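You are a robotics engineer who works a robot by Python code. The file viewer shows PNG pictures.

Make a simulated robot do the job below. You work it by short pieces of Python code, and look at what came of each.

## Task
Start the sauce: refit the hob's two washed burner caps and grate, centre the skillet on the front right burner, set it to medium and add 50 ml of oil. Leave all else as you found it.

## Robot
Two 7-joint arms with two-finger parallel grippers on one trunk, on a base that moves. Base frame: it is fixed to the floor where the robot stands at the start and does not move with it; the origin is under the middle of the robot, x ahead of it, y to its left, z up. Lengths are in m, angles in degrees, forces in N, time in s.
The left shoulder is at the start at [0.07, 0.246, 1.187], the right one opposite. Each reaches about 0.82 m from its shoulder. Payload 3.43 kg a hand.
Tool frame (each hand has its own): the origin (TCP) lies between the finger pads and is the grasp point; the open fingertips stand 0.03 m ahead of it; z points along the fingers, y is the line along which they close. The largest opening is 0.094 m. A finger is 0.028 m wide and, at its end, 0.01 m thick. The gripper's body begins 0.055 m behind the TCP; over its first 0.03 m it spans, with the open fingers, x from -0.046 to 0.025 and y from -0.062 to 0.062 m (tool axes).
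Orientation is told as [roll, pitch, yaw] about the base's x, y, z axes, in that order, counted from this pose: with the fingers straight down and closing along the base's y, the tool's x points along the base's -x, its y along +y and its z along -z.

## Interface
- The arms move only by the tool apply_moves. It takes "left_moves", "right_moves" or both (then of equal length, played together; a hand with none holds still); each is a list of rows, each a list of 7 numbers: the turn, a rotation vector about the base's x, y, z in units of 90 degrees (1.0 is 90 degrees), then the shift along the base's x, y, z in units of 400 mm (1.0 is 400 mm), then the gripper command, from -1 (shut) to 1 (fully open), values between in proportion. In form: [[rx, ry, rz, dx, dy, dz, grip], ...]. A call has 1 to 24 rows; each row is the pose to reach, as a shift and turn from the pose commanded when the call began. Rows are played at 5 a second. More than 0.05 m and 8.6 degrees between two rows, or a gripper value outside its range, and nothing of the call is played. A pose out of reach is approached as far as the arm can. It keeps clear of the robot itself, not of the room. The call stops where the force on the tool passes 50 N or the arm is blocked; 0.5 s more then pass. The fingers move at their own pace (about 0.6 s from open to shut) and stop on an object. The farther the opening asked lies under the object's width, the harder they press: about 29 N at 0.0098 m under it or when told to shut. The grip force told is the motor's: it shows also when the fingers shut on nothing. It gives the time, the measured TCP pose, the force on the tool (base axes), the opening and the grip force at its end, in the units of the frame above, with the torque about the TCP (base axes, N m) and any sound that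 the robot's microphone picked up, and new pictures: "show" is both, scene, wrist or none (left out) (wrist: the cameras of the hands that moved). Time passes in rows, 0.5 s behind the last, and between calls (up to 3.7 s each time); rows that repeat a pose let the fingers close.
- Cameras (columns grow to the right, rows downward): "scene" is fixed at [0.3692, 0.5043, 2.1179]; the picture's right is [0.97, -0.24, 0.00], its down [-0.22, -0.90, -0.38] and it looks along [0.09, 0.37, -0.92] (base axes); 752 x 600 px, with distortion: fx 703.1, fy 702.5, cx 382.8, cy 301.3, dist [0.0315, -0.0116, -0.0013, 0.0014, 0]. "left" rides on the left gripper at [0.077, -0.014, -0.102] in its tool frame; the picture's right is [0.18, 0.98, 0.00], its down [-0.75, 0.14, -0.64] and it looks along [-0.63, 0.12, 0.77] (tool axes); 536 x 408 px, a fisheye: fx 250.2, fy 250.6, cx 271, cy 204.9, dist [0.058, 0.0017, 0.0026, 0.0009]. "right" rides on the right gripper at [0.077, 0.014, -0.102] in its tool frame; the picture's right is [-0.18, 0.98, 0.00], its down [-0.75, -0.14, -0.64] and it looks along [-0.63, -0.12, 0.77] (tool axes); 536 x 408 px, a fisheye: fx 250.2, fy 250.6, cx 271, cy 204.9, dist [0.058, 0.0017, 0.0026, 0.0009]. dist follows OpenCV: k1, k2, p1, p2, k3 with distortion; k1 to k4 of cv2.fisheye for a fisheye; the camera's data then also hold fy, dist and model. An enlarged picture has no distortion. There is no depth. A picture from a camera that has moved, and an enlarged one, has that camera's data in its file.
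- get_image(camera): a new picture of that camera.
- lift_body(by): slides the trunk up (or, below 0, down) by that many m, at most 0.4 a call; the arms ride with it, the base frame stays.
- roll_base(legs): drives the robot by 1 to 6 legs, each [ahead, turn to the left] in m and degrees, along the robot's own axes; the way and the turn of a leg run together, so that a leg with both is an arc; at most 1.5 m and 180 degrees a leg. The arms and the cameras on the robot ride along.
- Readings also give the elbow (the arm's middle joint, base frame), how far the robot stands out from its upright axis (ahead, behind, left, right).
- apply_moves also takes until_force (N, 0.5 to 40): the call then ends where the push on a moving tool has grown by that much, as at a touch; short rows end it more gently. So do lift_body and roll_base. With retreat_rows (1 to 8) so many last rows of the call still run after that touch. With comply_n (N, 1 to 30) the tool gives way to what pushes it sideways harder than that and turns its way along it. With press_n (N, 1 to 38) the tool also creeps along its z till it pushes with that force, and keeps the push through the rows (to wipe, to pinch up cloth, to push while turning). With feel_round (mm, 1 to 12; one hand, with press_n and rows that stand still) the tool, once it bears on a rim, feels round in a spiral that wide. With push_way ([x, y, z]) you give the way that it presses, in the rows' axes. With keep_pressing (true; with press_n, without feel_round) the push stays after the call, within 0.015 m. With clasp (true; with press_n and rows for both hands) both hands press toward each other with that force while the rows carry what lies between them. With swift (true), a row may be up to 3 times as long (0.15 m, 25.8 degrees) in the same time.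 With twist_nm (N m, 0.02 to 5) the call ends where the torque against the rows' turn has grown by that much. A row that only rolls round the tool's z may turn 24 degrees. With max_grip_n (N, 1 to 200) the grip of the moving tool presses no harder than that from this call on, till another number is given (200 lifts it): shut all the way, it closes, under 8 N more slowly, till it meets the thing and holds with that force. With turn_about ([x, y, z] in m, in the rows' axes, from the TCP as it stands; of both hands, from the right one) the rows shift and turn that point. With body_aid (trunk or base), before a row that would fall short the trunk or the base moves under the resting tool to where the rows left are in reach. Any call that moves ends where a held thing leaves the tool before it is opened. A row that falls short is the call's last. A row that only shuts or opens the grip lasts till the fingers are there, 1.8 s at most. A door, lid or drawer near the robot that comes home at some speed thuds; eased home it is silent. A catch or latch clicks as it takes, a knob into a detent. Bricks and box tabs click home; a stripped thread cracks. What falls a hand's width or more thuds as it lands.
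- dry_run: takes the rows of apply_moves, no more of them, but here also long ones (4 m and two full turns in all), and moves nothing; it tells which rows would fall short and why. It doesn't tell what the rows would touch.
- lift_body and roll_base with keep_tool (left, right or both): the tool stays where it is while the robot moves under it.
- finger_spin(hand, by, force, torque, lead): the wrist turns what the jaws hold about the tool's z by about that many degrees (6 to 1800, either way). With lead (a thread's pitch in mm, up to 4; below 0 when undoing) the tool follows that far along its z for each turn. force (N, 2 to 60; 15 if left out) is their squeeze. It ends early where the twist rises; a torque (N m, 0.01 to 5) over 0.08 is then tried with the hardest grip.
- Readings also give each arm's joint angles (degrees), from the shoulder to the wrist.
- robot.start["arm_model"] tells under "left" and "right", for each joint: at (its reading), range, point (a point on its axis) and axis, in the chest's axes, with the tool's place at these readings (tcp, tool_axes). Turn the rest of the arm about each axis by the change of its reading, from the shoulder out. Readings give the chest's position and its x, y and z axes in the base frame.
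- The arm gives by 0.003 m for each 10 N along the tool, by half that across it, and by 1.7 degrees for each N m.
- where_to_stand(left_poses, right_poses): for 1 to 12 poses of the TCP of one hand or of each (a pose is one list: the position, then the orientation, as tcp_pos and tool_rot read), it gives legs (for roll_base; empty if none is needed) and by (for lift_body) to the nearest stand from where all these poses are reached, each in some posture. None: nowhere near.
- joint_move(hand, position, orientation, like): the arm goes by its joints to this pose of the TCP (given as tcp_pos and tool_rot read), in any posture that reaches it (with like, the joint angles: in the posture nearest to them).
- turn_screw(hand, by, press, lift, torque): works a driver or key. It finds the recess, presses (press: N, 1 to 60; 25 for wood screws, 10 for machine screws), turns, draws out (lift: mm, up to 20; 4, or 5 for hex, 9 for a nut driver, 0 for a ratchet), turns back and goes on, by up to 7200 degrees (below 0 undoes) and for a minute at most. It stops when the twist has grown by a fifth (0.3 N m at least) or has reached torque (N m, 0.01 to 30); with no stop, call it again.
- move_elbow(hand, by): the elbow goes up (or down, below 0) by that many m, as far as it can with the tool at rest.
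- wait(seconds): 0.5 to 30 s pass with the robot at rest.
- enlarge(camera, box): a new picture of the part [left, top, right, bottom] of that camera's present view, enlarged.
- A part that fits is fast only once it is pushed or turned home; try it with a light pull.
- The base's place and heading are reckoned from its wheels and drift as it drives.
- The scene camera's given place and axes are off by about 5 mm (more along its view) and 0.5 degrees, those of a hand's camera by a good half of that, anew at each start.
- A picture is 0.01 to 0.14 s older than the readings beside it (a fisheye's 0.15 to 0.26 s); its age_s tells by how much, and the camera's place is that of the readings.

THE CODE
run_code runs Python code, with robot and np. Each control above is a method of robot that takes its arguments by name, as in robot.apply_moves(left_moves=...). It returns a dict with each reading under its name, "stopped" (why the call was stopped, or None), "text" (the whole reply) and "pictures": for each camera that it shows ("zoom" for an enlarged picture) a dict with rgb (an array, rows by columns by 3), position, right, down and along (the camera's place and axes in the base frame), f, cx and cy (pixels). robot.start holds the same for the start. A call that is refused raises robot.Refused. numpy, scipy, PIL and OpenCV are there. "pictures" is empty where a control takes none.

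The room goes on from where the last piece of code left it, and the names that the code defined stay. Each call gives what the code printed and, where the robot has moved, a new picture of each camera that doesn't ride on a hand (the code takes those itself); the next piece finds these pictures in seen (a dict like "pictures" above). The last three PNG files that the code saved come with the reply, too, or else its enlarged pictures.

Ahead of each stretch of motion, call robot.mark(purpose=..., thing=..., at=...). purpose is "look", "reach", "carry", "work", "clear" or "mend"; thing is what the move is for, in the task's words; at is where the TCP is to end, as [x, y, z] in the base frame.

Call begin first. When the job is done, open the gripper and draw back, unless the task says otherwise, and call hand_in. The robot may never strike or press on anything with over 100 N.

Request:
begin()

```text
The code runs in /workdir/runs/start0.
time_s: 0.0
left_tcp_pos: [0.3413, 0.4779, 1.1989]
left_tool_rot: [0.0, 0.0, -0.1]
left_ft_force: [0.0, 0.1, 0.3]
left_moment: [-0.02, 0.02, 0.0]
left_finger_gap: 0.0939
left_grasp_force: 0.1
left_joint angles: [169.6, -9.8, -49.5, 109.6, 39.6, -85.0, -28.9]
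left_elbow: [0.1413, 0.2184, 1.467]
right_tcp_pos: [0.4824, 0.0848, 1.2254]
right_tool_rot: [0.0, 0.0, 0.0]
right_ft_force: [0.4, -0.1, -0.2]
right_moment: [-0.01, 0.0, -0.01]
right_finger_gap: 0.0941
right_grasp_force: 0.1
right_joint angles: [144.8, -14.5, 46.4, 57.6, 17.8, -106.5, 80.4]
right_elbow: [0.2452, -0.1523, 1.3976]
trunk travel left (down, up): [-0.767, 0.073]
robot x, y, heading: [-0.0011, 0.0, 0.1]
stands out: [0.535, 0.272, 0.539, 0.312]
chest position: [-0.0003, 0.0012, 1.1885]
chest axes: [[1.0, 0.0, -0.0001], [0.0, 1.0, -0.0002], [0.0001, 0.0002, 1.0]]
at 0 s; pictures: scene
```

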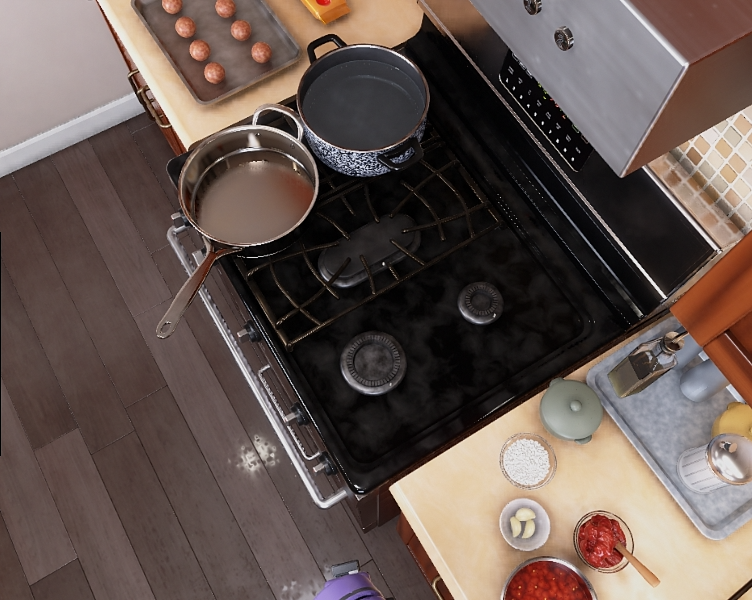

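```python
import cv2, json
from PIL import Image
print(robot.start.keys())
for k,v in robot.start.items():
    if k not in ('pictures',): print(k, v)
def save(p,name):
    Image.fromarray(np.asarray(p['rgb']).astype(np.uint8)).save(name)
S=robot.start['pictures']['scene']
print({k:v for k,v in S.items() if k!='rgb'})
L=robot.get_image(camera='left'); R=robot.get_image(camera='right')
print(L['text'])
L0=L['pictures']['left'];R0=R['pictures']['right']
print({k:v for k,v in L0.items() if k!='rgb'})
save(L0,'l.png');save(R0,'r.png')
```

```text
dict_keys(['stopped', 'text', 'time_s', 'left_tcp_pos', 'left_tool_rot', 'left_ft_force', 'left_moment', 'left_finger_gap', 'left_grasp_force', 'left_joint angles', 'left_elbow', 'right_tcp_pos', 'right_tool_rot', 'right_ft_force', 'right_moment', 'right_finger_gap', 'right_grasp_force', 'right_joint angles', 'right_elbow', 'trunk travel left (down, up)', 'robot x, y, heading', 'stands out', 'chest position', 'chest axes', 'pictures', 'arm_model'])
stopped None
text time_s: 0.0
left_tcp_pos: [0.3413, 0.4779, 1.1989]
left_tool_rot: [0.0, 0.0, -0.1]
left_ft_force: [0.0, 0.1, 0.3]
left_moment: [-0.02, 0.02, 0.0]
left_finger_gap: 0.0939
left_grasp_force: 0.1
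left_joint angles: [169.6, -9.8, -49.5, 109.6, 39.6, -85.0, -28.9]
left_elbow: [0.1413, 0.2184, 1.467]
right_tcp_pos: [0.4824, 0.0848, 1.2254]
right_tool_rot: [0.0, 0.0, 0.0]
right_ft_force: [0.4, -0.1, -0.2]
right_moment: [-0.01, 0.0, -0.01]
right_finger_gap: 0.0941
right_grasp_force: 0.1
right_joint angles: [144.8, -14.5, 46.4, 57.6, 17.8, -106.5, 80.4]
right_elbow: [0.2452, -0.1523, 1.3976]
trunk travel left (down, up): [-0.767, 0.073]
robot x, y, heading: [-0.0011, 0.0, 0.1]
stands out: [0.535, 0.272, 0.539, 0.312]
chest position: [-0.0003, 0.0012, 1.1885]
chest axes: [[1.0, 0.0, -0.0001], [0.0, 1.0, -0.0002], [0.0001, 0.0002, 1.0]]
time_s 0.0
left_tcp_pos [0.3413, 0.4779, 1.1989]
left_tool_rot [0.0, 0.0, -0.1]
left_ft_force [0.0, 0.1, 0.3]
left_moment [-0.02, 0.02, 0.0]
left_finger_gap 0.0939
left_grasp_force 0.1
left_joint angles [169.6, -9.8, -49.5, 109.6, 39.6, -85.0, -28.9]
left_elbow [0.1413, 0.2184, 1.467]
right_tcp_pos [0.4824, 0.0848, 1.2254]
right_tool_rot [0.0, 0.0, 0.0]
right_ft_force [0.4, -0.1, -0.2]
right_moment [-0.01, 0.0, -0.01]
right_finger_gap 0.0941
right_grasp_force 0.1
right_joint angles [144.8, -14.5, 46.4, 57.6, 17.8, -106.5, 80.4]
right_elbow [0.2452, -0.1523, 1.3976]
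trunk travel left (down, up) [-0.767, 0.073]
robot x, y, heading [-0.0011, 0.0, 0.1]
stands out [0.535, 0.272, 0.539, 0.312]
chest position [-0.0003, 0.0012, 1.1885]
chest axes [[1.0, 0.0, -0.0001], [0.0, 1.0, -0.0002], [0.0001, 0.0002, 1.0]]
arm_model {'left': {'at': [169.6, -9.77, -49.47, 109.59, 39.61, -84.95, -28.89], 'range': [[-66.0, 170.0], [-23.0, 147.0], [-147.0, 147.0], [2.0, 144.0], [-164.0, 164.0], [-164.0, 164.0], [-172.0, 172.0]], 'point': [[0.0699, 0.1769, 0.0001], [0.0699, 0.2461, 0.0001], [0.0853, 0.2313, 0.0843], [0.141, 0.2191, 0.2811], [0.213, 0.3034, 0.2744], [0.3413, 0.4769, 0.2026], [0.3414, 0.4769, 0.1476]], 'axis': [[0.0, -1.0, -0.0002], [-0.9836, 0.0, 0.1804], [-0.1778, 0.1698, -0.9693], [-0.7277, 0.6404, 0.2457], [-0.5645, -0.7627, 0.3158], [0.4182, -0.7583, 0.5], [-0.0002, -0.0003, 1.0]], 'slides': [False, False, False, False, False, False, False], 'tcp': [0.3414, 0.477, 0.0126], 'tool_axes': [[-1.0, 0.0001, -0.0002], [0.0001, 1.0, 0.0003], [0.0002, 0.0003, -1.0]]}, 'right': {'at': [144.79, -14.52, 46.41, 57.57, 17.75, -106.5, 80.43], 'range': [[-66.0, 170.0], [-23.0, 147.0], [-147.0, 147.0], [2.0, 144.0], [-164.0, 164.0], [-164.0, 164.0], [-172.0, 172.0]], 'point': [[0.0699, -0.1773, 0.0], [0.0699, -0.2465, 0.0], [0.1183, -0.2247, 0.0687], [0.2451, -0.1531, 0.2129], [0.3252, -0.0803, 0.2375], [0.4813, 0.0849, 0.2292], [0.4814, 0.0849, 0.1742]], 'axis': [[0.0, -1.0, -0.0002], [0.8171, 0.0001, -0.5765], [0.5581, 0.2506, 0.791], [-0.6915, 0.6674, 0.2764], [0.6865, 0.7263, -0.0364], [0.8542, -0.1437, -0.4997], [0.0006, 0.0005, -1.0]], 'slides': [False, False, False, False, False, False, False], 'tcp': [0.4815, 0.085, 0.0392], 'tool_axes': [[-1.0, 0.0, -0.0006], [0.0, 1.0, 0.0005], [0.0006, 0.0005, -1.0]]}}
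{'position': array([0.3692, 0.5043, 2.1179]), 'right': array([ 0.9717, -0.2364,  0.    ]), 'down': array([-0.2185, -0.8982, -0.3815]), 'along': array([ 0.0902,  0.3707, -0.9244]), 'f': 703.1, 'cx': 382.8, 'cy': 301.3, 'fy': 702.5, 'dist': array([ 0.0315, -0.0116, -0.0013,  0.0014,  0.    ]), 'model': 'radial', 'age_s': 0.048}
taken
{'position': array([0.2635, 0.4635, 1.3005]), 'right': array([-1.826e-01,  9.832e-01,  5.000e-04]), 'down': array([0.7542, 0.1398, 0.6417]), 'along': array([ 0.6309,  0.1175, -0.767 ]), 'f': 250.2, 'cx': 271.0, 'cy': 204.9, 'fy': 250.6, 'dist': array([0.058 , 0.0017, 0.0026, 0.0009]), 'model': 'fisheye', 'age_s': 0.237}
at 0 s; pictures: l.png, r.png
```

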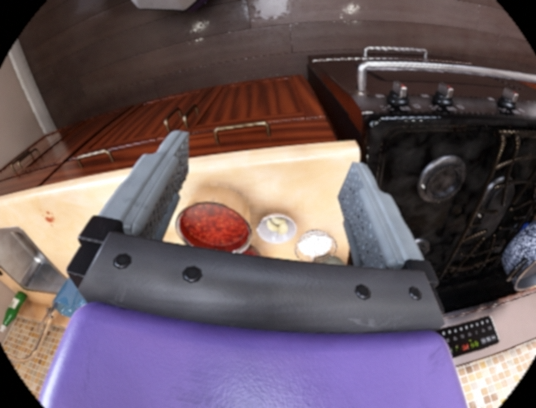

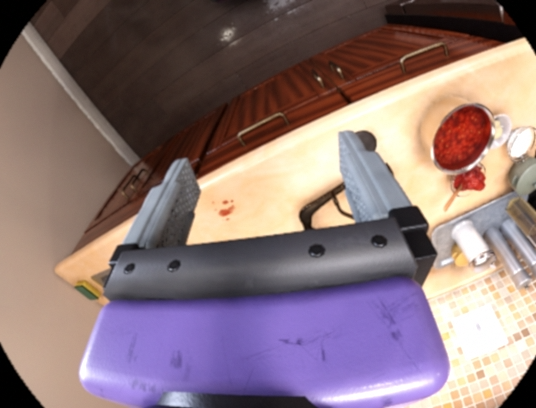

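```python
from scipy.spatial.transform import Rotation as Rot
np.set_printoptions(precision=4,suppress=True,linewidth=160)
def Kof(p): return np.array([[p['f'],0,p['cx']],[0,p.get('fy',p['f']),p['cy']],[0,0,1.]])
def Rof(p):
    M=np.array([p['right'],p['down'],p['along']],float).T
    u,s,vt=np.linalg.svd(M); return u@vt
def rays(p,uv):
    uv=np.array(uv,float).reshape(-1,1,2); K=Kof(p); m=p.get('model')
    if m=='fisheye':
        xy=(uv.reshape(-1,2)-K[:2,2])/[K[0,0],K[1,1]]; td=np.linalg.norm(xy,axis=1); k=p['dist']; t=td.copy()
        for i in range(20):
            f=t*(1+k[0]*t**2+k[1]*t**4+k[2]*t**6+k[3]*t**8)-td
            t-=f/(1+3*k[0]*t**2+5*k[1]*t**4+7*k[2]*t**6+9*k[3]*t**8)
        d=np.c_[xy/np.maximum(td,1e-9)[:,None]*np.sin(t)[:,None],np.cos(t)]
    else:
        D=np.array(p['dist'],float) if p.get('dist') is not None else np.zeros(5)
        n=cv2.undistortPoints(uv,K,D).reshape(-1,2); d=np.c_[n,np.ones(len(n))]
    d=d@Rof(p).T
    return d/np.linalg.norm(d,axis=1)[:,None]
def onz(p,uv,z):
    d=rays(p,uv); o=np.array(p['position']); r=o+d*((z-o[2])/d[:,2])[:,None]
    return r[0] if np.ndim(uv)==1 else r
def proj(p,P):
    one=np.ndim(P)==1
    c=(np.array(P,float).reshape(-1,3)-p['position'])@Rof(p); K=Kof(p)
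    if p.get('model')=='fisheye':
        r=np.hypot(c[:,0],c[:,1]); t=np.arctan2(r,c[:,2]); k=p['dist']
        td=t*(1+k[0]*t**2+k[1]*t**4+k[2]*t**6+k[3]*t**8); xy=c[:,:2]/np.maximum(r,1e-9)[:,None]*td[:,None]
    else:
        xy=c[:,:2]/c[:,2:]
        if p.get('dist') is not None and len(p['dist'])>=5:
            k1,k2,p1,p2,k3=p['dist']; x,y=xy.T; r2=x*x+y*y; f=1+k1*r2+k2*r2**2+k3*r2**3
            xy=np.c_[x*f+2*p1*x*y+p2*(r2+2*x*x),y*f+p1*(r2+2*y*y)+2*p2*x*y]
    uv=xy*[K[0,0],K[1,1]]+K[:2,2]
    return uv[0] if one else uv
def tri(obs):
    A=np.zeros((3,3));b=np.zeros(3);L=[]
    for p,uv in obs:
        d=rays(p,uv)[0];o=np.array(p['position']);M=np.eye(3)-np.outer(d,d);A+=M;b+=M@o;L.append((M,o))
    X=np.linalg.solve(A,b); return X,[round(float(np.linalg.norm(M@(X-o))),4) for M,o in L]
def zoom(cam,box,name=None,gamma=None):
    z=robot.enlarge(camera=cam,box=list(box))['pictures']['zoom']
    if name:
        im=np.asarray(z['rgb']).astype(float)
        if gamma: im=255*(im/255)**gamma
        Image.fromarray(im.astype(np.uint8)).save(name)
    return z
def ortho(p,z,xr,yr,res=0.001,name=None,gamma=None,grid=0.05):
    # top view: x up, y to the left
    xs=np.arange(xr[1],xr[0],-res); ys=np.arange(yr[1],yr[0],-res)
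    Y,X=np.meshgrid(ys,xs); P=np.c_[X.ravel(),Y.ravel(),np.full(X.size,z)]
    uv=proj(p,P).reshape(X.shape+(2,)).astype(np.float32)
    im=cv2.remap(np.asarray(p['rgb']).astype(np.uint8),uv[...,0],uv[...,1],cv2.INTER_CUBIC)
    if gamma: im=(255*(im/255.)**gamma).astype(np.uint8)
    raw=im.copy()
    if grid:
        ov=im.copy()
        for x in np.arange(np.ceil(xr[0]/grid)*grid,xr[1],grid):
            r=int(round((xr[1]-x)/res)); cv2.line(ov,(0,r),(im.shape[1],r),(0,255,255),1); cv2.putText(im,'%.2f'%x,(2,r-2),0,0.38,(0,255,0),1);cv2.putText(ov,'%.2f'%x,(2,r-2),0,0.38,(0,255,0),1)
        for y in np.arange(np.ceil(yr[0]/grid)*grid,yr[1],grid):
            c=int(round((yr[1]-y)/res)); cv2.line(ov,(c,0),(c,im.shape[0]),(0,255,255),1); cv2.putText(im,'%.2f'%y,(c+2,10),0,0.38,(0,255,0),1);cv2.putText(ov,'%.2f'%y,(c+2,10),0,0.38,(0,255,0),1)
        im=cv2.addWeighted(im,0.75,ov,0.25,0)
    if name: Image.fromarray(im).save(name)
    return raw
print('counter corner',tri([(S,(390,487)),(L0,(358,142))]))
print('FR burner',tri([(S,(373,361)),(L0,(442,179))]))
print('garlic',tri([(S,(524,523)),(L0,(277,226))]))
print('salt',tri([(S,(527,461)),(L0,(316,244))]))
Z1=zoom('scene',(280,240,580,480),'z1.png',0.6)
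print({k:v for k,v in Z1.items() if k!='rgb'},Z1['rgb'].shape)
Z2=zoom('scene',(532,300,752,560),'z2.png')
ortho(S,0.92,(0.1,1.25),(0.4,1.7),0.0013,'o.png',0.6,0.1);
```

```text
counter corner (array([0.422 , 0.6595, 0.8884]), [0.0028, 0.0028])
FR burner (array([0.4471, 0.88  , 0.9024]), [0.0048, 0.0048])
garlic (array([0.614 , 0.546 , 0.9373]), [0.0047, 0.0047])
salt (array([0.649 , 0.6391, 0.9416]), [0.0036, 0.0036])
{'position': array([0.3692, 0.5043, 2.1179]), 'right': array([ 0.9717, -0.2364,  0.    ]), 'down': array([-0.2185, -0.8982, -0.3815]), 'along': array([ 0.0902,  0.3707, -0.9244]), 'f': 1755.2, 'cx': 259.0, 'cy': 153.0, 'age_s': 0.048} (599, 752, 3)
at 0 s; pictures: z1.png, z2.png, o.png
```

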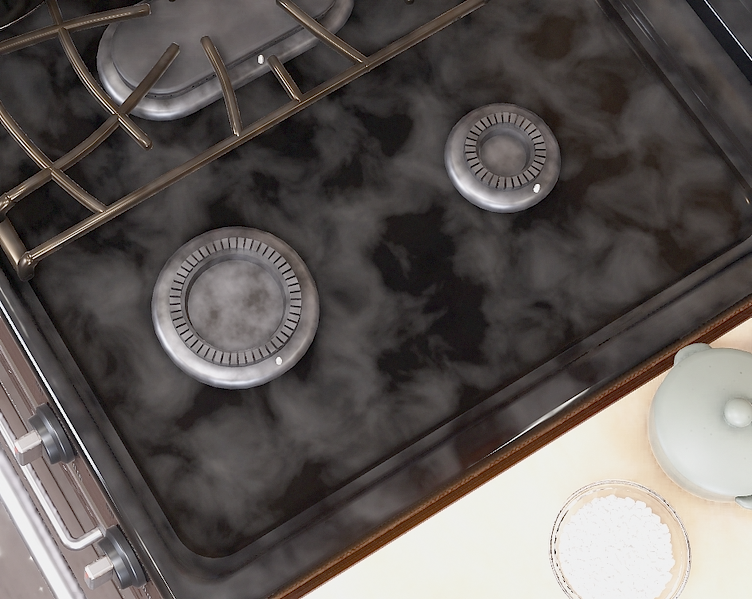

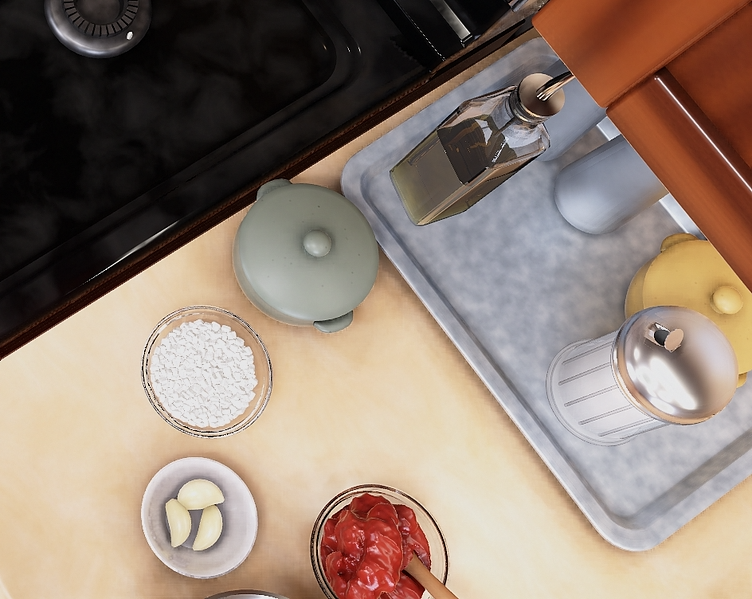

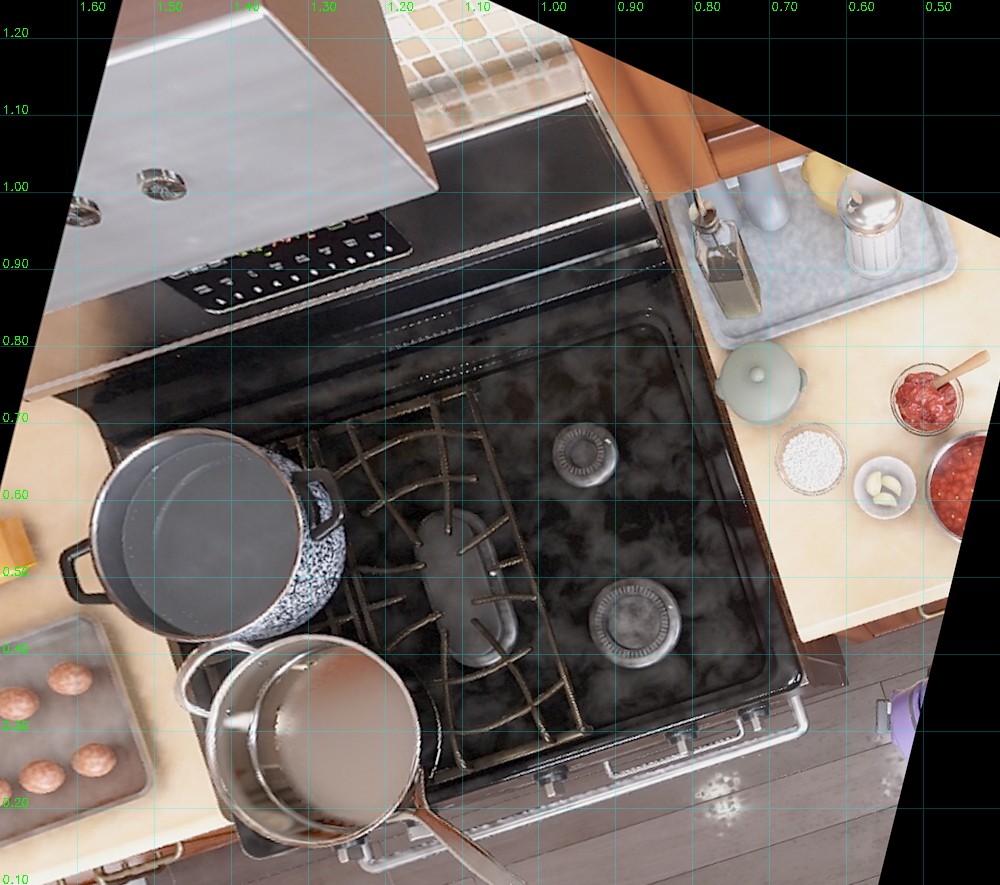

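```python
zr=zoom('right',(270,100,430,260),'z1.png')
zr2=zoom('right',(400,80,536,300),'z2.png')
zl=zoom('left',(370,60,536,140),'z3.png',0.7)
```

```text
at 0 s; pictures: z1.png, z2.png, z3.png
```

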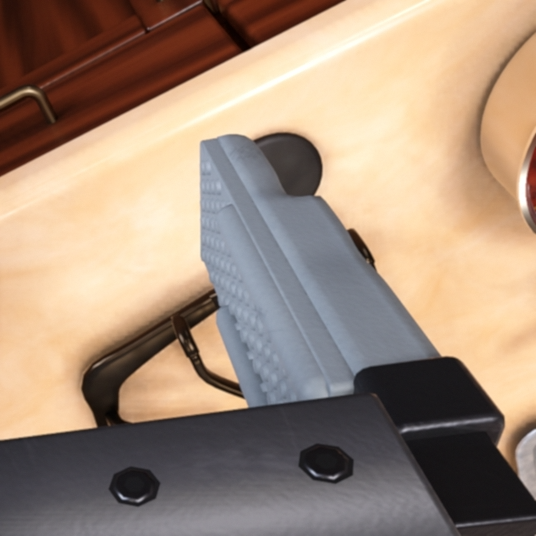

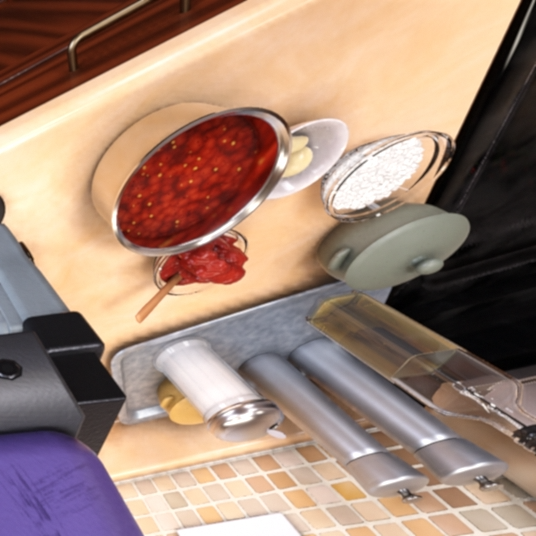

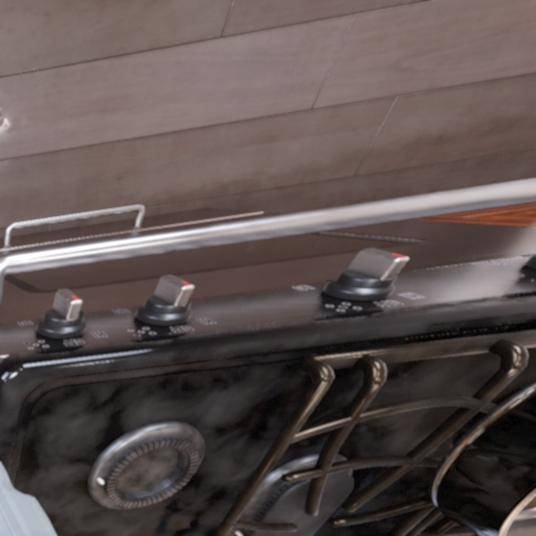

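```python
zs1=zoom('scene',(130,90,400,350),'z1.png',0.7)
zs2=zoom('scene',(220,310,380,510),'z2.png',0.6)
zs3=zoom('scene',(595,305,725,410),'z3.png',0.8)
```

```text
at 0 s; pictures: z1.png, z2.png, z3.png
```

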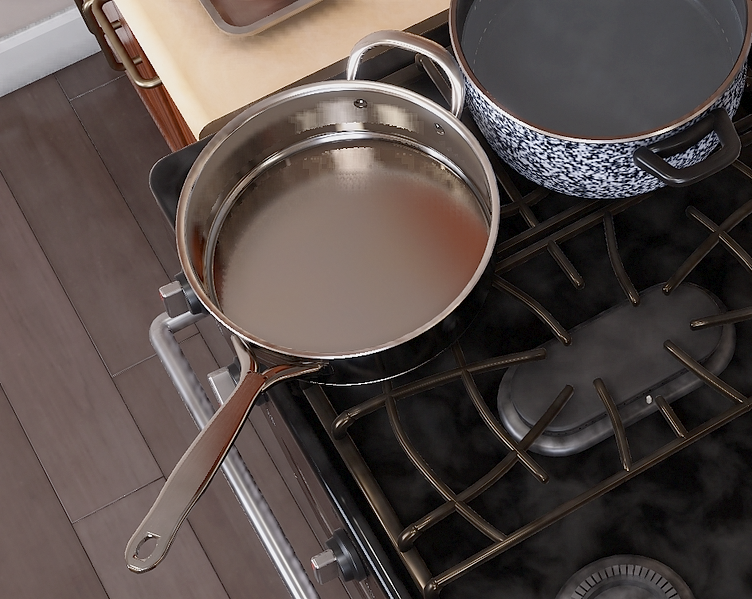

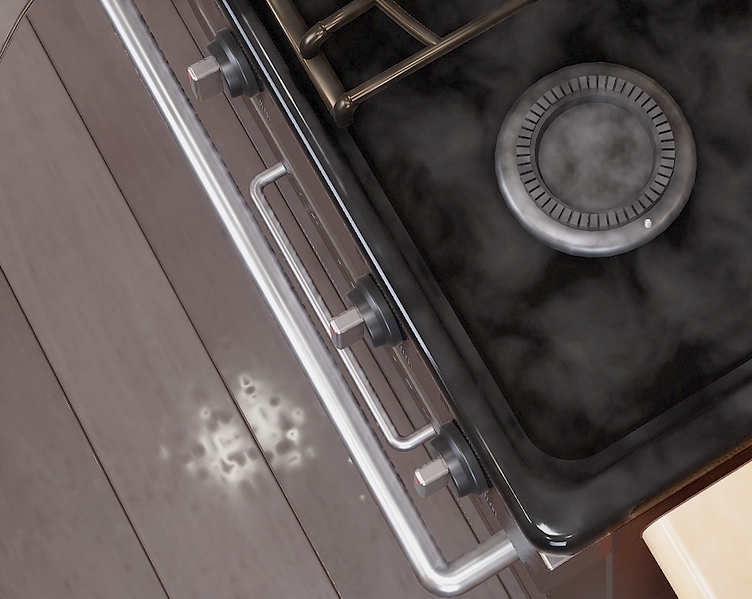

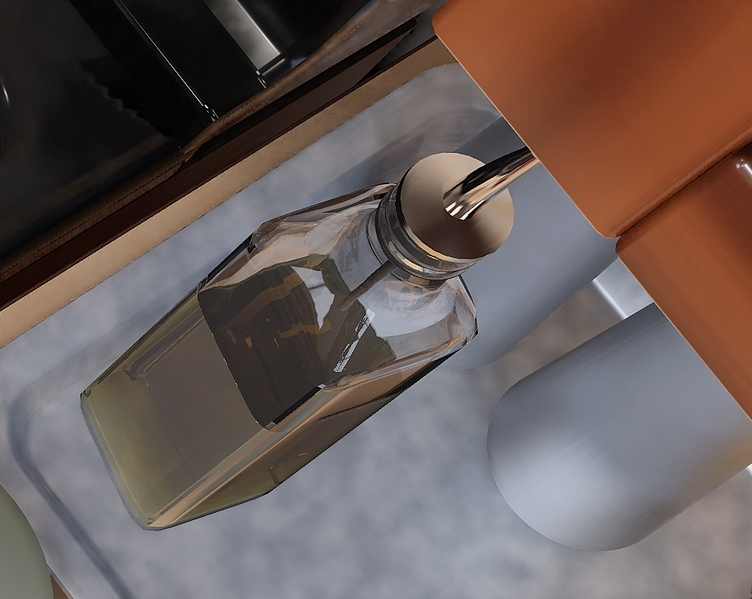

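```python
a=onz(S,(390,487),0.9);b=onz(S,(668,311),0.9); print(np.degrees(np.arctan2(*(b-a)[1::-1])))
a=onz(S,(390,487),0.9);b=onz(S,(456,599),0.9); print(np.degrees(np.arctan2(*(b-a)[1::-1]))+90)
a=onz(zs2,(115,5),0.8);b=onz(zs2,(425,555),0.8); print(np.degrees(np.arctan2(*(b-a)[1::-1]))+90)
a=onz(Z1,(30,260),0.93);b=onz(Z1,(478,3),0.93); print(np.degrees(np.arctan2(*(b-a)[1::-1])))
TH=17.9
def Rz(d): return Rot.from_euler('z',d,degrees=True).as_matrix()
def Rx(d): return Rot.from_euler('x',d,degrees=True).as_matrix()
def Ry(d): return Rot.from_euler('y',d,degrees=True).as_matrix()
RK=Rz(TH); tK=np.zeros(3)
def k2b(P): return np.array(P,float)@RK.T+tK
def b2k(P): return (np.array(P,float)-tK)@RK
def kc(p,R=None,t=None):
    R=RK if R is None else R; t=tK if t is None else t
    q=dict(p); q['position']=(np.array(p['position'])-t)@R
    for k in('right','down','along'): q[k]=np.array(p[k])@R
    return q
Sk,L0k,R0k=kc(S),kc(L0),kc(R0)
ortho(Sk,0.90,(0.35,1.35),(0.1,1.4),0.0012,'o1.png',0.6,0.1);
ortho(L0k,0.90,(0.35,1.35),(-0.6,1.2),0.0016,'o2.png',0.8,0.1);
ortho(R0k,0.90,(0.35,1.35),(-0.9,0.9),0.0016,'o3.png',0.8,0.1);
```

```text
18.104659147014658
17.335860109263578
17.97336152146174
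18.298222394895955
at 0 s; pictures: o1.png, o2.png, o3.png
```

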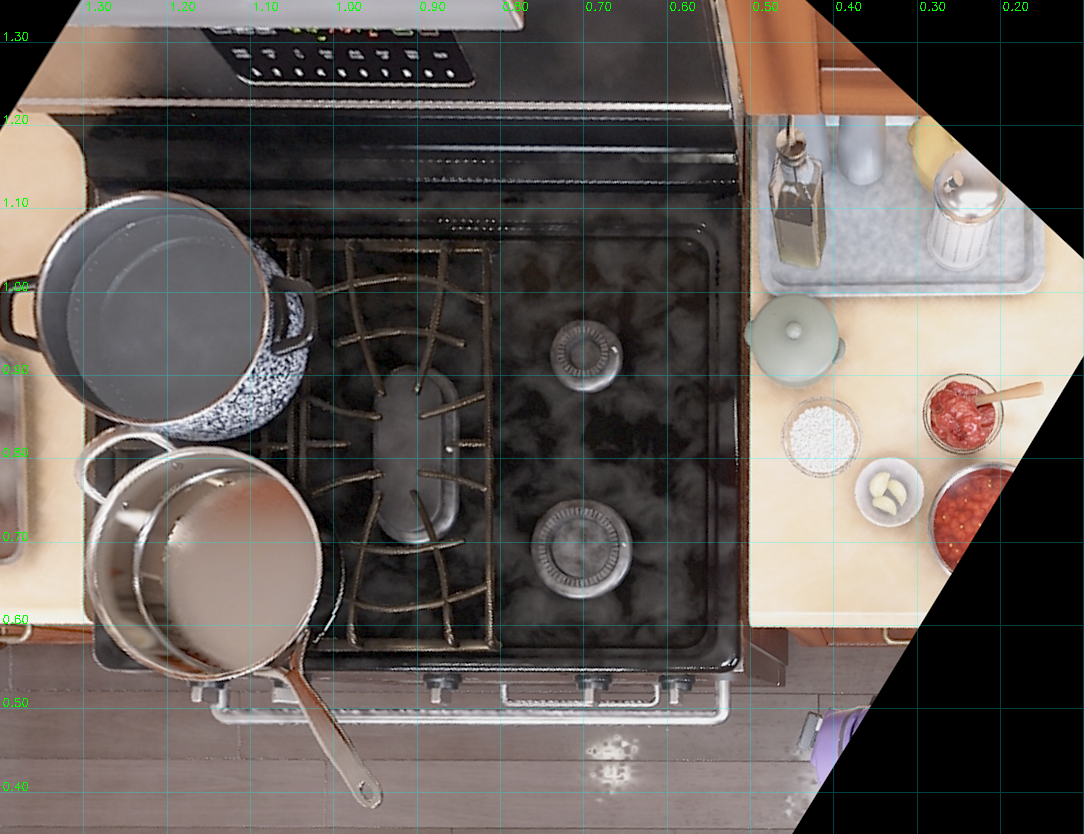

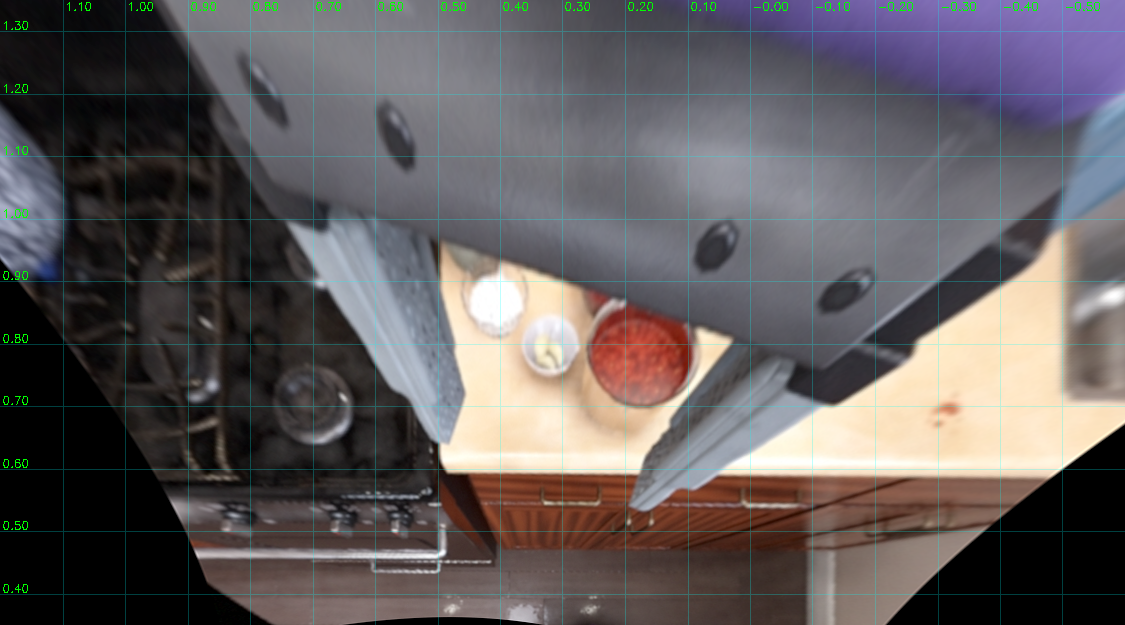

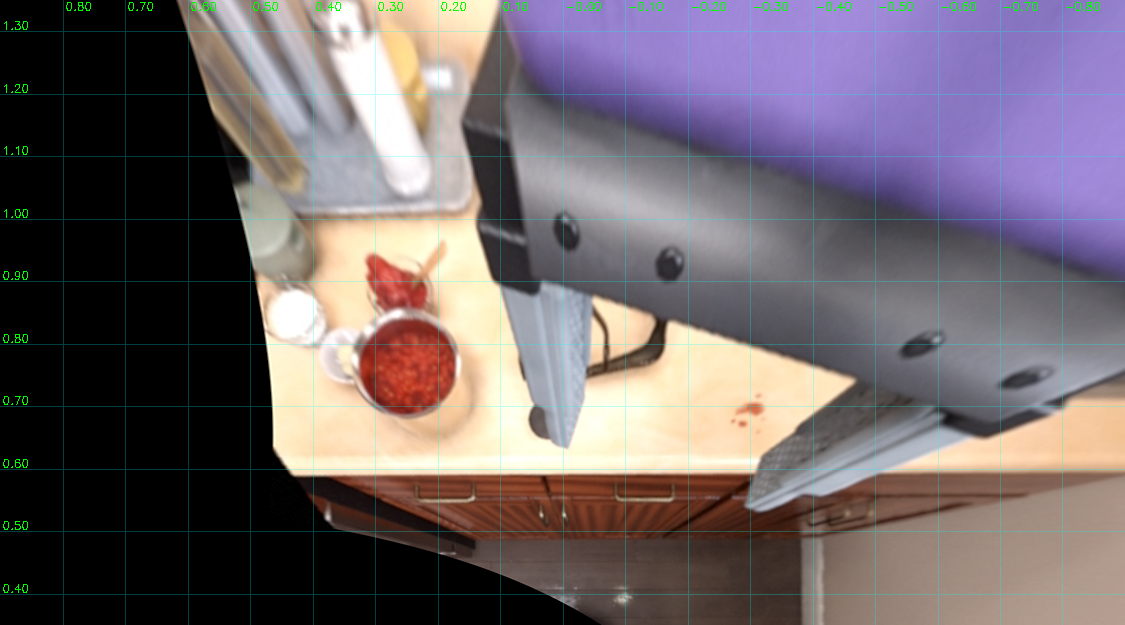

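```python
za=zoom('left',(0,190,130,370),'z1.png')
zb=zoom('left',(100,0,230,60),'z2.png',0.7)
zc=zoom('left',(375,70,470,125),'z3.png',0.7)
for z in (0.1,0.2,0.3,0.4):
    print(z,onz(L0,[(131,0),(138,8),(185,10),(198,0)],z))
```

```text
0.1 [[ 0.1999 -0.1799  0.1   ]
 [ 0.2371 -0.143   0.1   ]
 [ 0.2414  0.0822  0.1   ]
 [ 0.1939  0.1359  0.1   ]]
0.2 [[ 0.2052 -0.1263  0.2   ]
 [ 0.2393 -0.0925  0.2   ]
 [ 0.2432  0.114   0.2   ]
 [ 0.1997  0.1632  0.2   ]]
0.3 [[ 0.2105 -0.0727  0.3   ]
 [ 0.2415 -0.0419  0.3   ]
 [ 0.2451  0.1457  0.3   ]
 [ 0.2055  0.1905  0.3   ]]
0.4 [[ 0.2158 -0.0191  0.4   ]
 [ 0.2437  0.0086  0.4   ]
 [ 0.2469  0.1775  0.4   ]
 [ 0.2113  0.2177  0.4   ]]
at 0 s; pictures: z1.png, z2.png, z3.png
```

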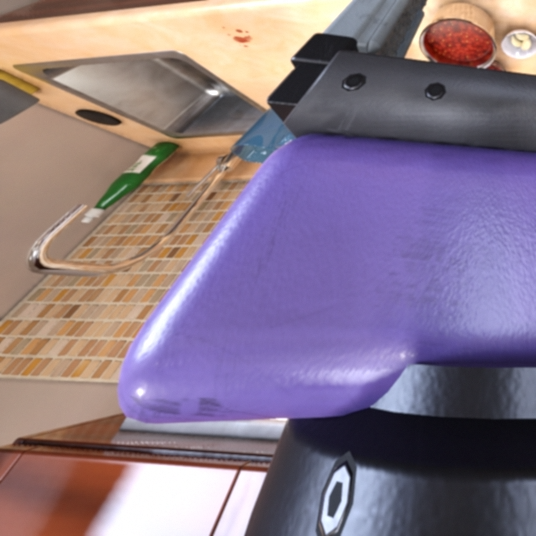

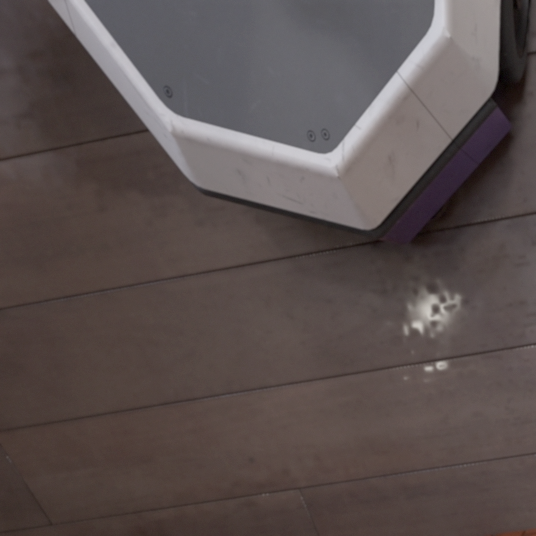

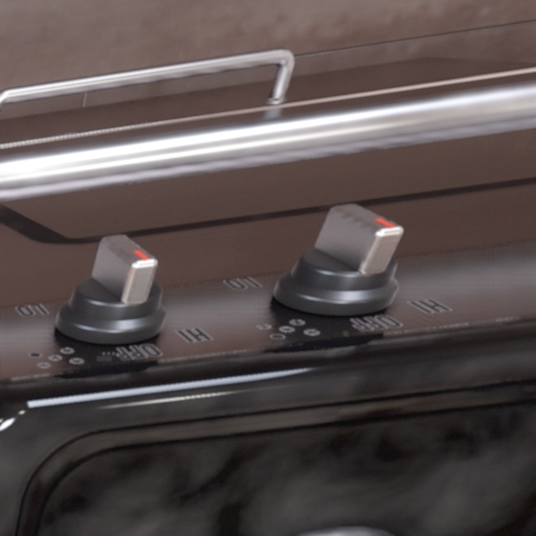

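```python
d=rays(za,(97,117))[0]; uv=proj(L0,L0['position']+d); print(uv, b2k(onz(za,[(97,117),(76,112),(120,122)],0.905)))
print('sink',b2k(onz(za,[(15,65),(180,52),(270,112),(172,136)],0.9)))
zd=zoom('left',(0,215,50,285),'z1.png')
ze=zoom('right',(50,235,130,315),'z2.png')
def front(p,x,yr,zr,res=0.0003,name=None,gamma=None,slope=0,z0=0.85):
    zs=np.arange(zr[1],zr[0],-res); ys=np.arange(yr[1],yr[0],-res)
    Y,Z=np.meshgrid(ys,zs); P=np.c_[x+slope*(Z.ravel()-z0),Y.ravel(),Z.ravel()]
    uv=proj(p,P).reshape(Y.shape+(2,)).astype(np.float32)
    im=cv2.remap(np.asarray(p['rgb']).astype(np.uint8),uv[...,0],uv[...,1],cv2.INTER_CUBIC)
    if gamma: im=(255*(im/255.)**gamma).astype(np.uint8)
    if name: Image.fromarray(im).save(name)
    return im
print('knob1 red',tri([(kc(zc),(141,254)),(kc(zs2),(419,479))]))
print('knob2 red',tri([(kc(zc),(384,221)),(kc(zs2),(335,331))]))
front(kc(zc),0.555,(0.53,0.78),(0.78,0.92),0.00025,'z3.png',0.7);
print('base',onz(zb,[(195,187),(375,232),(498,90)],0.08),onz(zb,[(408,241),(510,128),(525,60)],0.05))
```

```text
[ -6.2378 268.6835] [[ 0.9477 -1.0682  0.905 ]
 [ 0.9131 -1.0956  0.905 ]
 [ 0.985  -1.0328  0.905 ]]
sink [[ 0.7061 -0.9722  0.9   ]
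 [ 0.7179 -0.5035  0.9   ]
 [ 0.9993 -0.5028  0.9   ]
 [ 1.1041 -0.9835  0.9   ]]
knob1 red (array([0.5103, 0.5984, 0.8459]), [0.0037, 0.0037])
knob2 red (array([0.5101, 0.7028, 0.8491]), [0.003, 0.003])
base [[ 0.2389 -0.1486  0.08  ]
 [ 0.2396  0.0778  0.08  ]
 [ 0.0837  0.2362  0.08  ]] [[0.2399 0.1124 0.05  ]
 [0.1086 0.2467 0.05  ]
 [0.049  0.2624 0.05  ]]
at 0 s; pictures: z1.png, z2.png, z3.png
```

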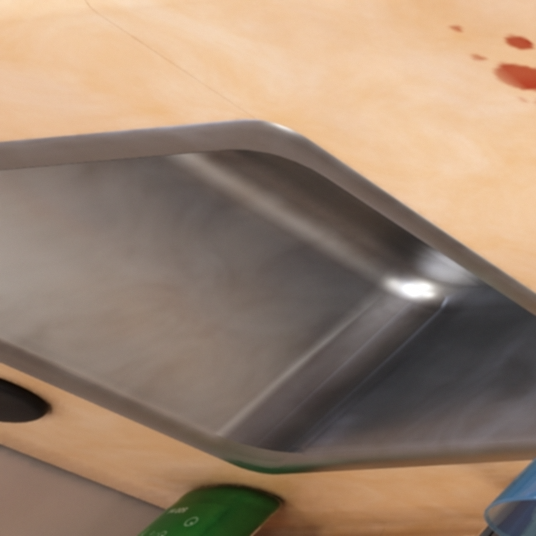

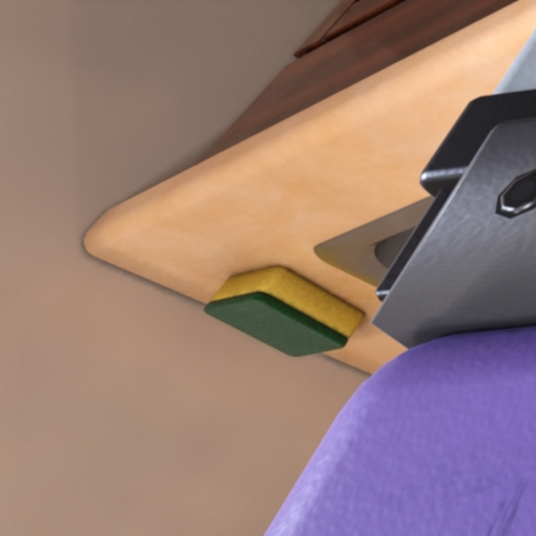

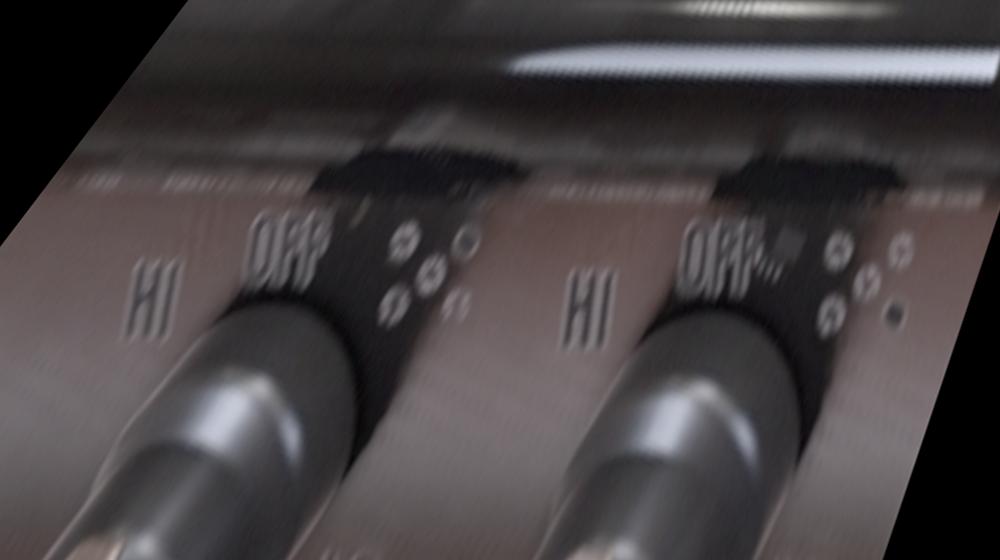

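```python
try:
    zd2=zoom('left',(-35,240,25,300),'z1.png')
except Exception as e:
    print(e); zd2=zoom('left',(0,240,16,300),'z1.png')
print({k:v for k,v in zd2.items() if k!='rgb'})
print('corner',b2k(onz(ze,[(85,243),(205,305),(370,375),(315,248),(520,5)],0.9)))
print('wall floor',b2k(onz(R0,[(62,28),(100,82),(138,157)],0.0)), b2k(onz(L0,[(22,45),(57,127)],0.0)))
ortho(kc(za),0.903,(0.55,1.3),(-1.3,-0.3),0.001,'o1.png',None,0.1);
ortho(kc(zd2),0.903,(0.75,1.2),(-1.3,-0.8),0.0005,'o2.png',None,0.05);
```

```text
-35 is not a number from 0 to 536
{'position': array([0.2635, 0.4635, 1.3005]), 'right': array([-0.1826,  0.9832,  0.0005]), 'down': array([0.7542, 0.1398, 0.6417]), 'along': array([ 0.6309,  0.1175, -0.767 ]), 'f': 1329.8, 'cx': 2375.2, 'cy': -265.3, 'age_s': 0.237}
corner [[ 0.6178 -1.1382  0.9   ]
 [ 0.729  -1.1572  0.9   ]
 [ 0.8951 -1.1559  0.9   ]
 [ 0.7176 -0.9701  0.9   ]
 [ 0.6007 -0.5648  0.9   ]]
wall floor [[-0.2742 -0.9701  0.    ]
 [ 0.1238 -0.9852  0.    ]
 [ 0.6283 -1.1262  0.    ]] [[ 0.0569 -1.0859  0.    ]
 [ 0.6282 -1.0914  0.    ]]
at 0 s; pictures: z1.png, o1.png, o2.png
```

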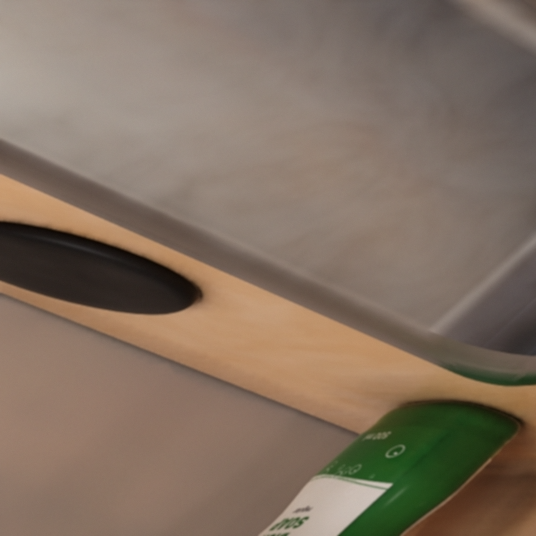

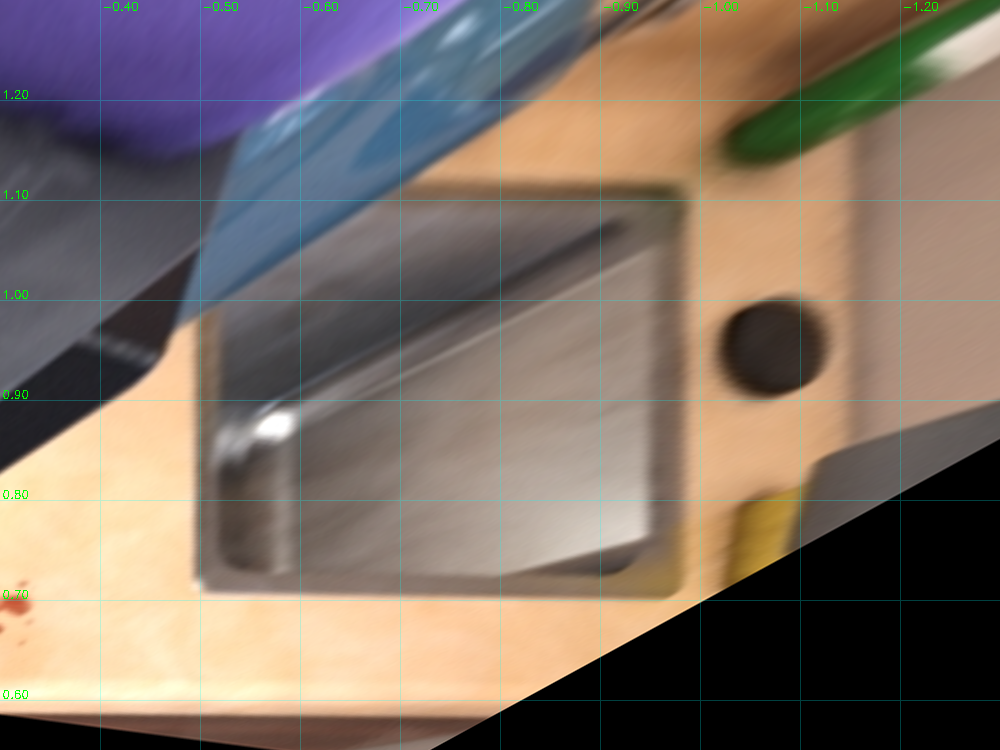

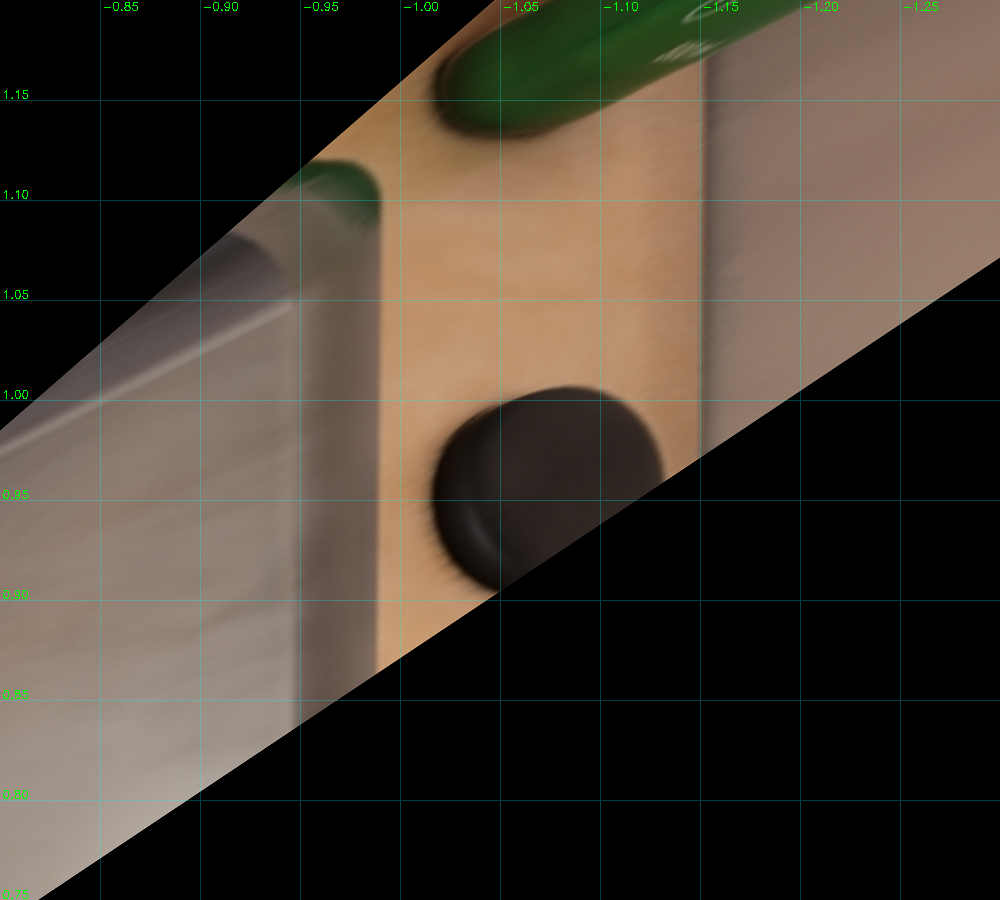

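```python
ortho(L0k,0.0,(-0.5,0.9),(-1.5,1.0),0.002,'o1.png',0.7,0.1);
ortho(R0k,0.0,(-0.5,0.9),(-1.5,1.0),0.002,'o2.png',0.7,0.1);
ortho(Sk,0.0,(-0.8,0.9),(0.0,2.6),0.0022,'o3.png',0.7,0.1);
AM=robot.start['arm_model']
R00=np.diag([-1.,1,-1])
def rpy2R(r): return Rot.from_euler('xyz',r,degrees=True).as_matrix()@R00
def R2rpy(R): return Rot.from_matrix(R@R00).as_euler('xyz',degrees=True)
def rodr(a,t):
    K=np.array([[0,-a[2],a[1]],[a[2],0,-a[0]],[-a[1],a[0],0]]); return np.eye(3)+np.sin(t)*K+(1-np.cos(t))*K@K
_AM={h:dict(at=np.array(AM[h]['at']),pt=np.array(AM[h]['point']),ax=np.array(AM[h]['axis'])/np.linalg.norm(AM[h]['axis'],axis=1)[:,None],tcp=np.array(AM[h]['tcp']),T=np.array(AM[h]['tool_axes']).T,rg=np.array(AM[h]['range'])) for h in AM}
def fk(h,q,jac=False):
    m=_AM[h];R=np.eye(3);t=np.zeros(3);pts=[];axs=[]
    for i in range(7):
        pts.append(R@m['pt'][i]+t);axs.append(R@m['ax'][i])
        Ri=rodr(m['ax'][i],np.radians(q[i]-m['at'][i])); t=t+R@(m['pt'][i]-Ri@m['pt'][i]); R=R@Ri
    p=R@m['tcp']+t; pts=np.array(pts);axs=np.array(axs)
    if jac: return p,R@m['T'],pts,np.r_[np.cross(axs,p-pts).T,axs.T]
    return p,R@m['T'],pts
def ik(h,p,R,q0,it=60):
    m=_AM[h];q=np.array(q0,float)
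    for k in range(it):
        pp,RR,pts,J=fk(h,q,True); e=np.r_[p-pp,0.3*Rot.from_matrix(R@RR.T).as_rotvec()]
        if np.linalg.norm(e)<2e-4: break
        J=J*np.array([1,1,1,.3,.3,.3])[:,None]
        w=np.ones(7)
        for _ in range(2):
            Jw=J*w; dq=np.degrees(w*(Jw.T@np.linalg.solve(Jw@Jw.T+1e-4*np.eye(6),e)))
            bad=((q<=m['rg'][:,0]+2)&(dq<0))|((q>=m['rg'][:,1]-2)&(dq>0))
            if not bad.any(): break
            w[bad]=0
        dq*=min(1,15/max(1e-9,np.abs(dq).max())); q=np.clip(q+dq,m['rg'][:,0]+2,m['rg'][:,1]-2)
    return q,np.linalg.norm(e)
print(fk('right',AM['right']['at'])[0], fk('right',[0,0,0,2,0,0,0]), fk('right',[0,0,0,90,0,0,0]))
r=robot.dry_run(right_moves=[[0,0,0,-0.1/0.4,-0.35/0.4,-0.05/0.4,1]]); print(r)
```

```text
[0.4815 0.085  0.0392] (array([ 0.0517, -0.2463, -0.8147]), array([[-0.9994,  0.    , -0.0348],
       [ 0.    ,  1.    ,  0.0003],
       [ 0.0348,  0.0003, -0.9994]]), array([[ 0.0699, -0.1773,  0.    ],
       [ 0.0699, -0.2465, -0.    ],
       [ 0.07  , -0.2464, -0.0868],
       [ 0.0403, -0.2464, -0.2896],
       [ 0.0662, -0.2464, -0.3976],
       [ 0.0583, -0.2463, -0.6248],
       [ 0.0564, -0.2464, -0.6798]])) (array([-0.4841, -0.2464, -0.3193]), array([[-0.0001,  0.    , -1.    ],
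       [-0.0003,  1.    ,  0.    ],
       [ 1.    ,  0.0003, -0.0001]]), array([[ 0.0699, -0.1773,  0.    ],
       [ 0.0699, -0.2465, -0.    ],
       [ 0.07  , -0.2464, -0.0868],
       [ 0.0403, -0.2464, -0.2896],
       [-0.0666, -0.2464, -0.3193],
       [-0.2941, -0.2464, -0.3193],
       [-0.3491, -0.2465, -0.3193]]))
{'stopped': None, 'text': 'every row is in reach', 'every row is in reach': '', 'pictures': {}}
at 0 s; pictures: scene, o1.png, o2.png, o3.png
```

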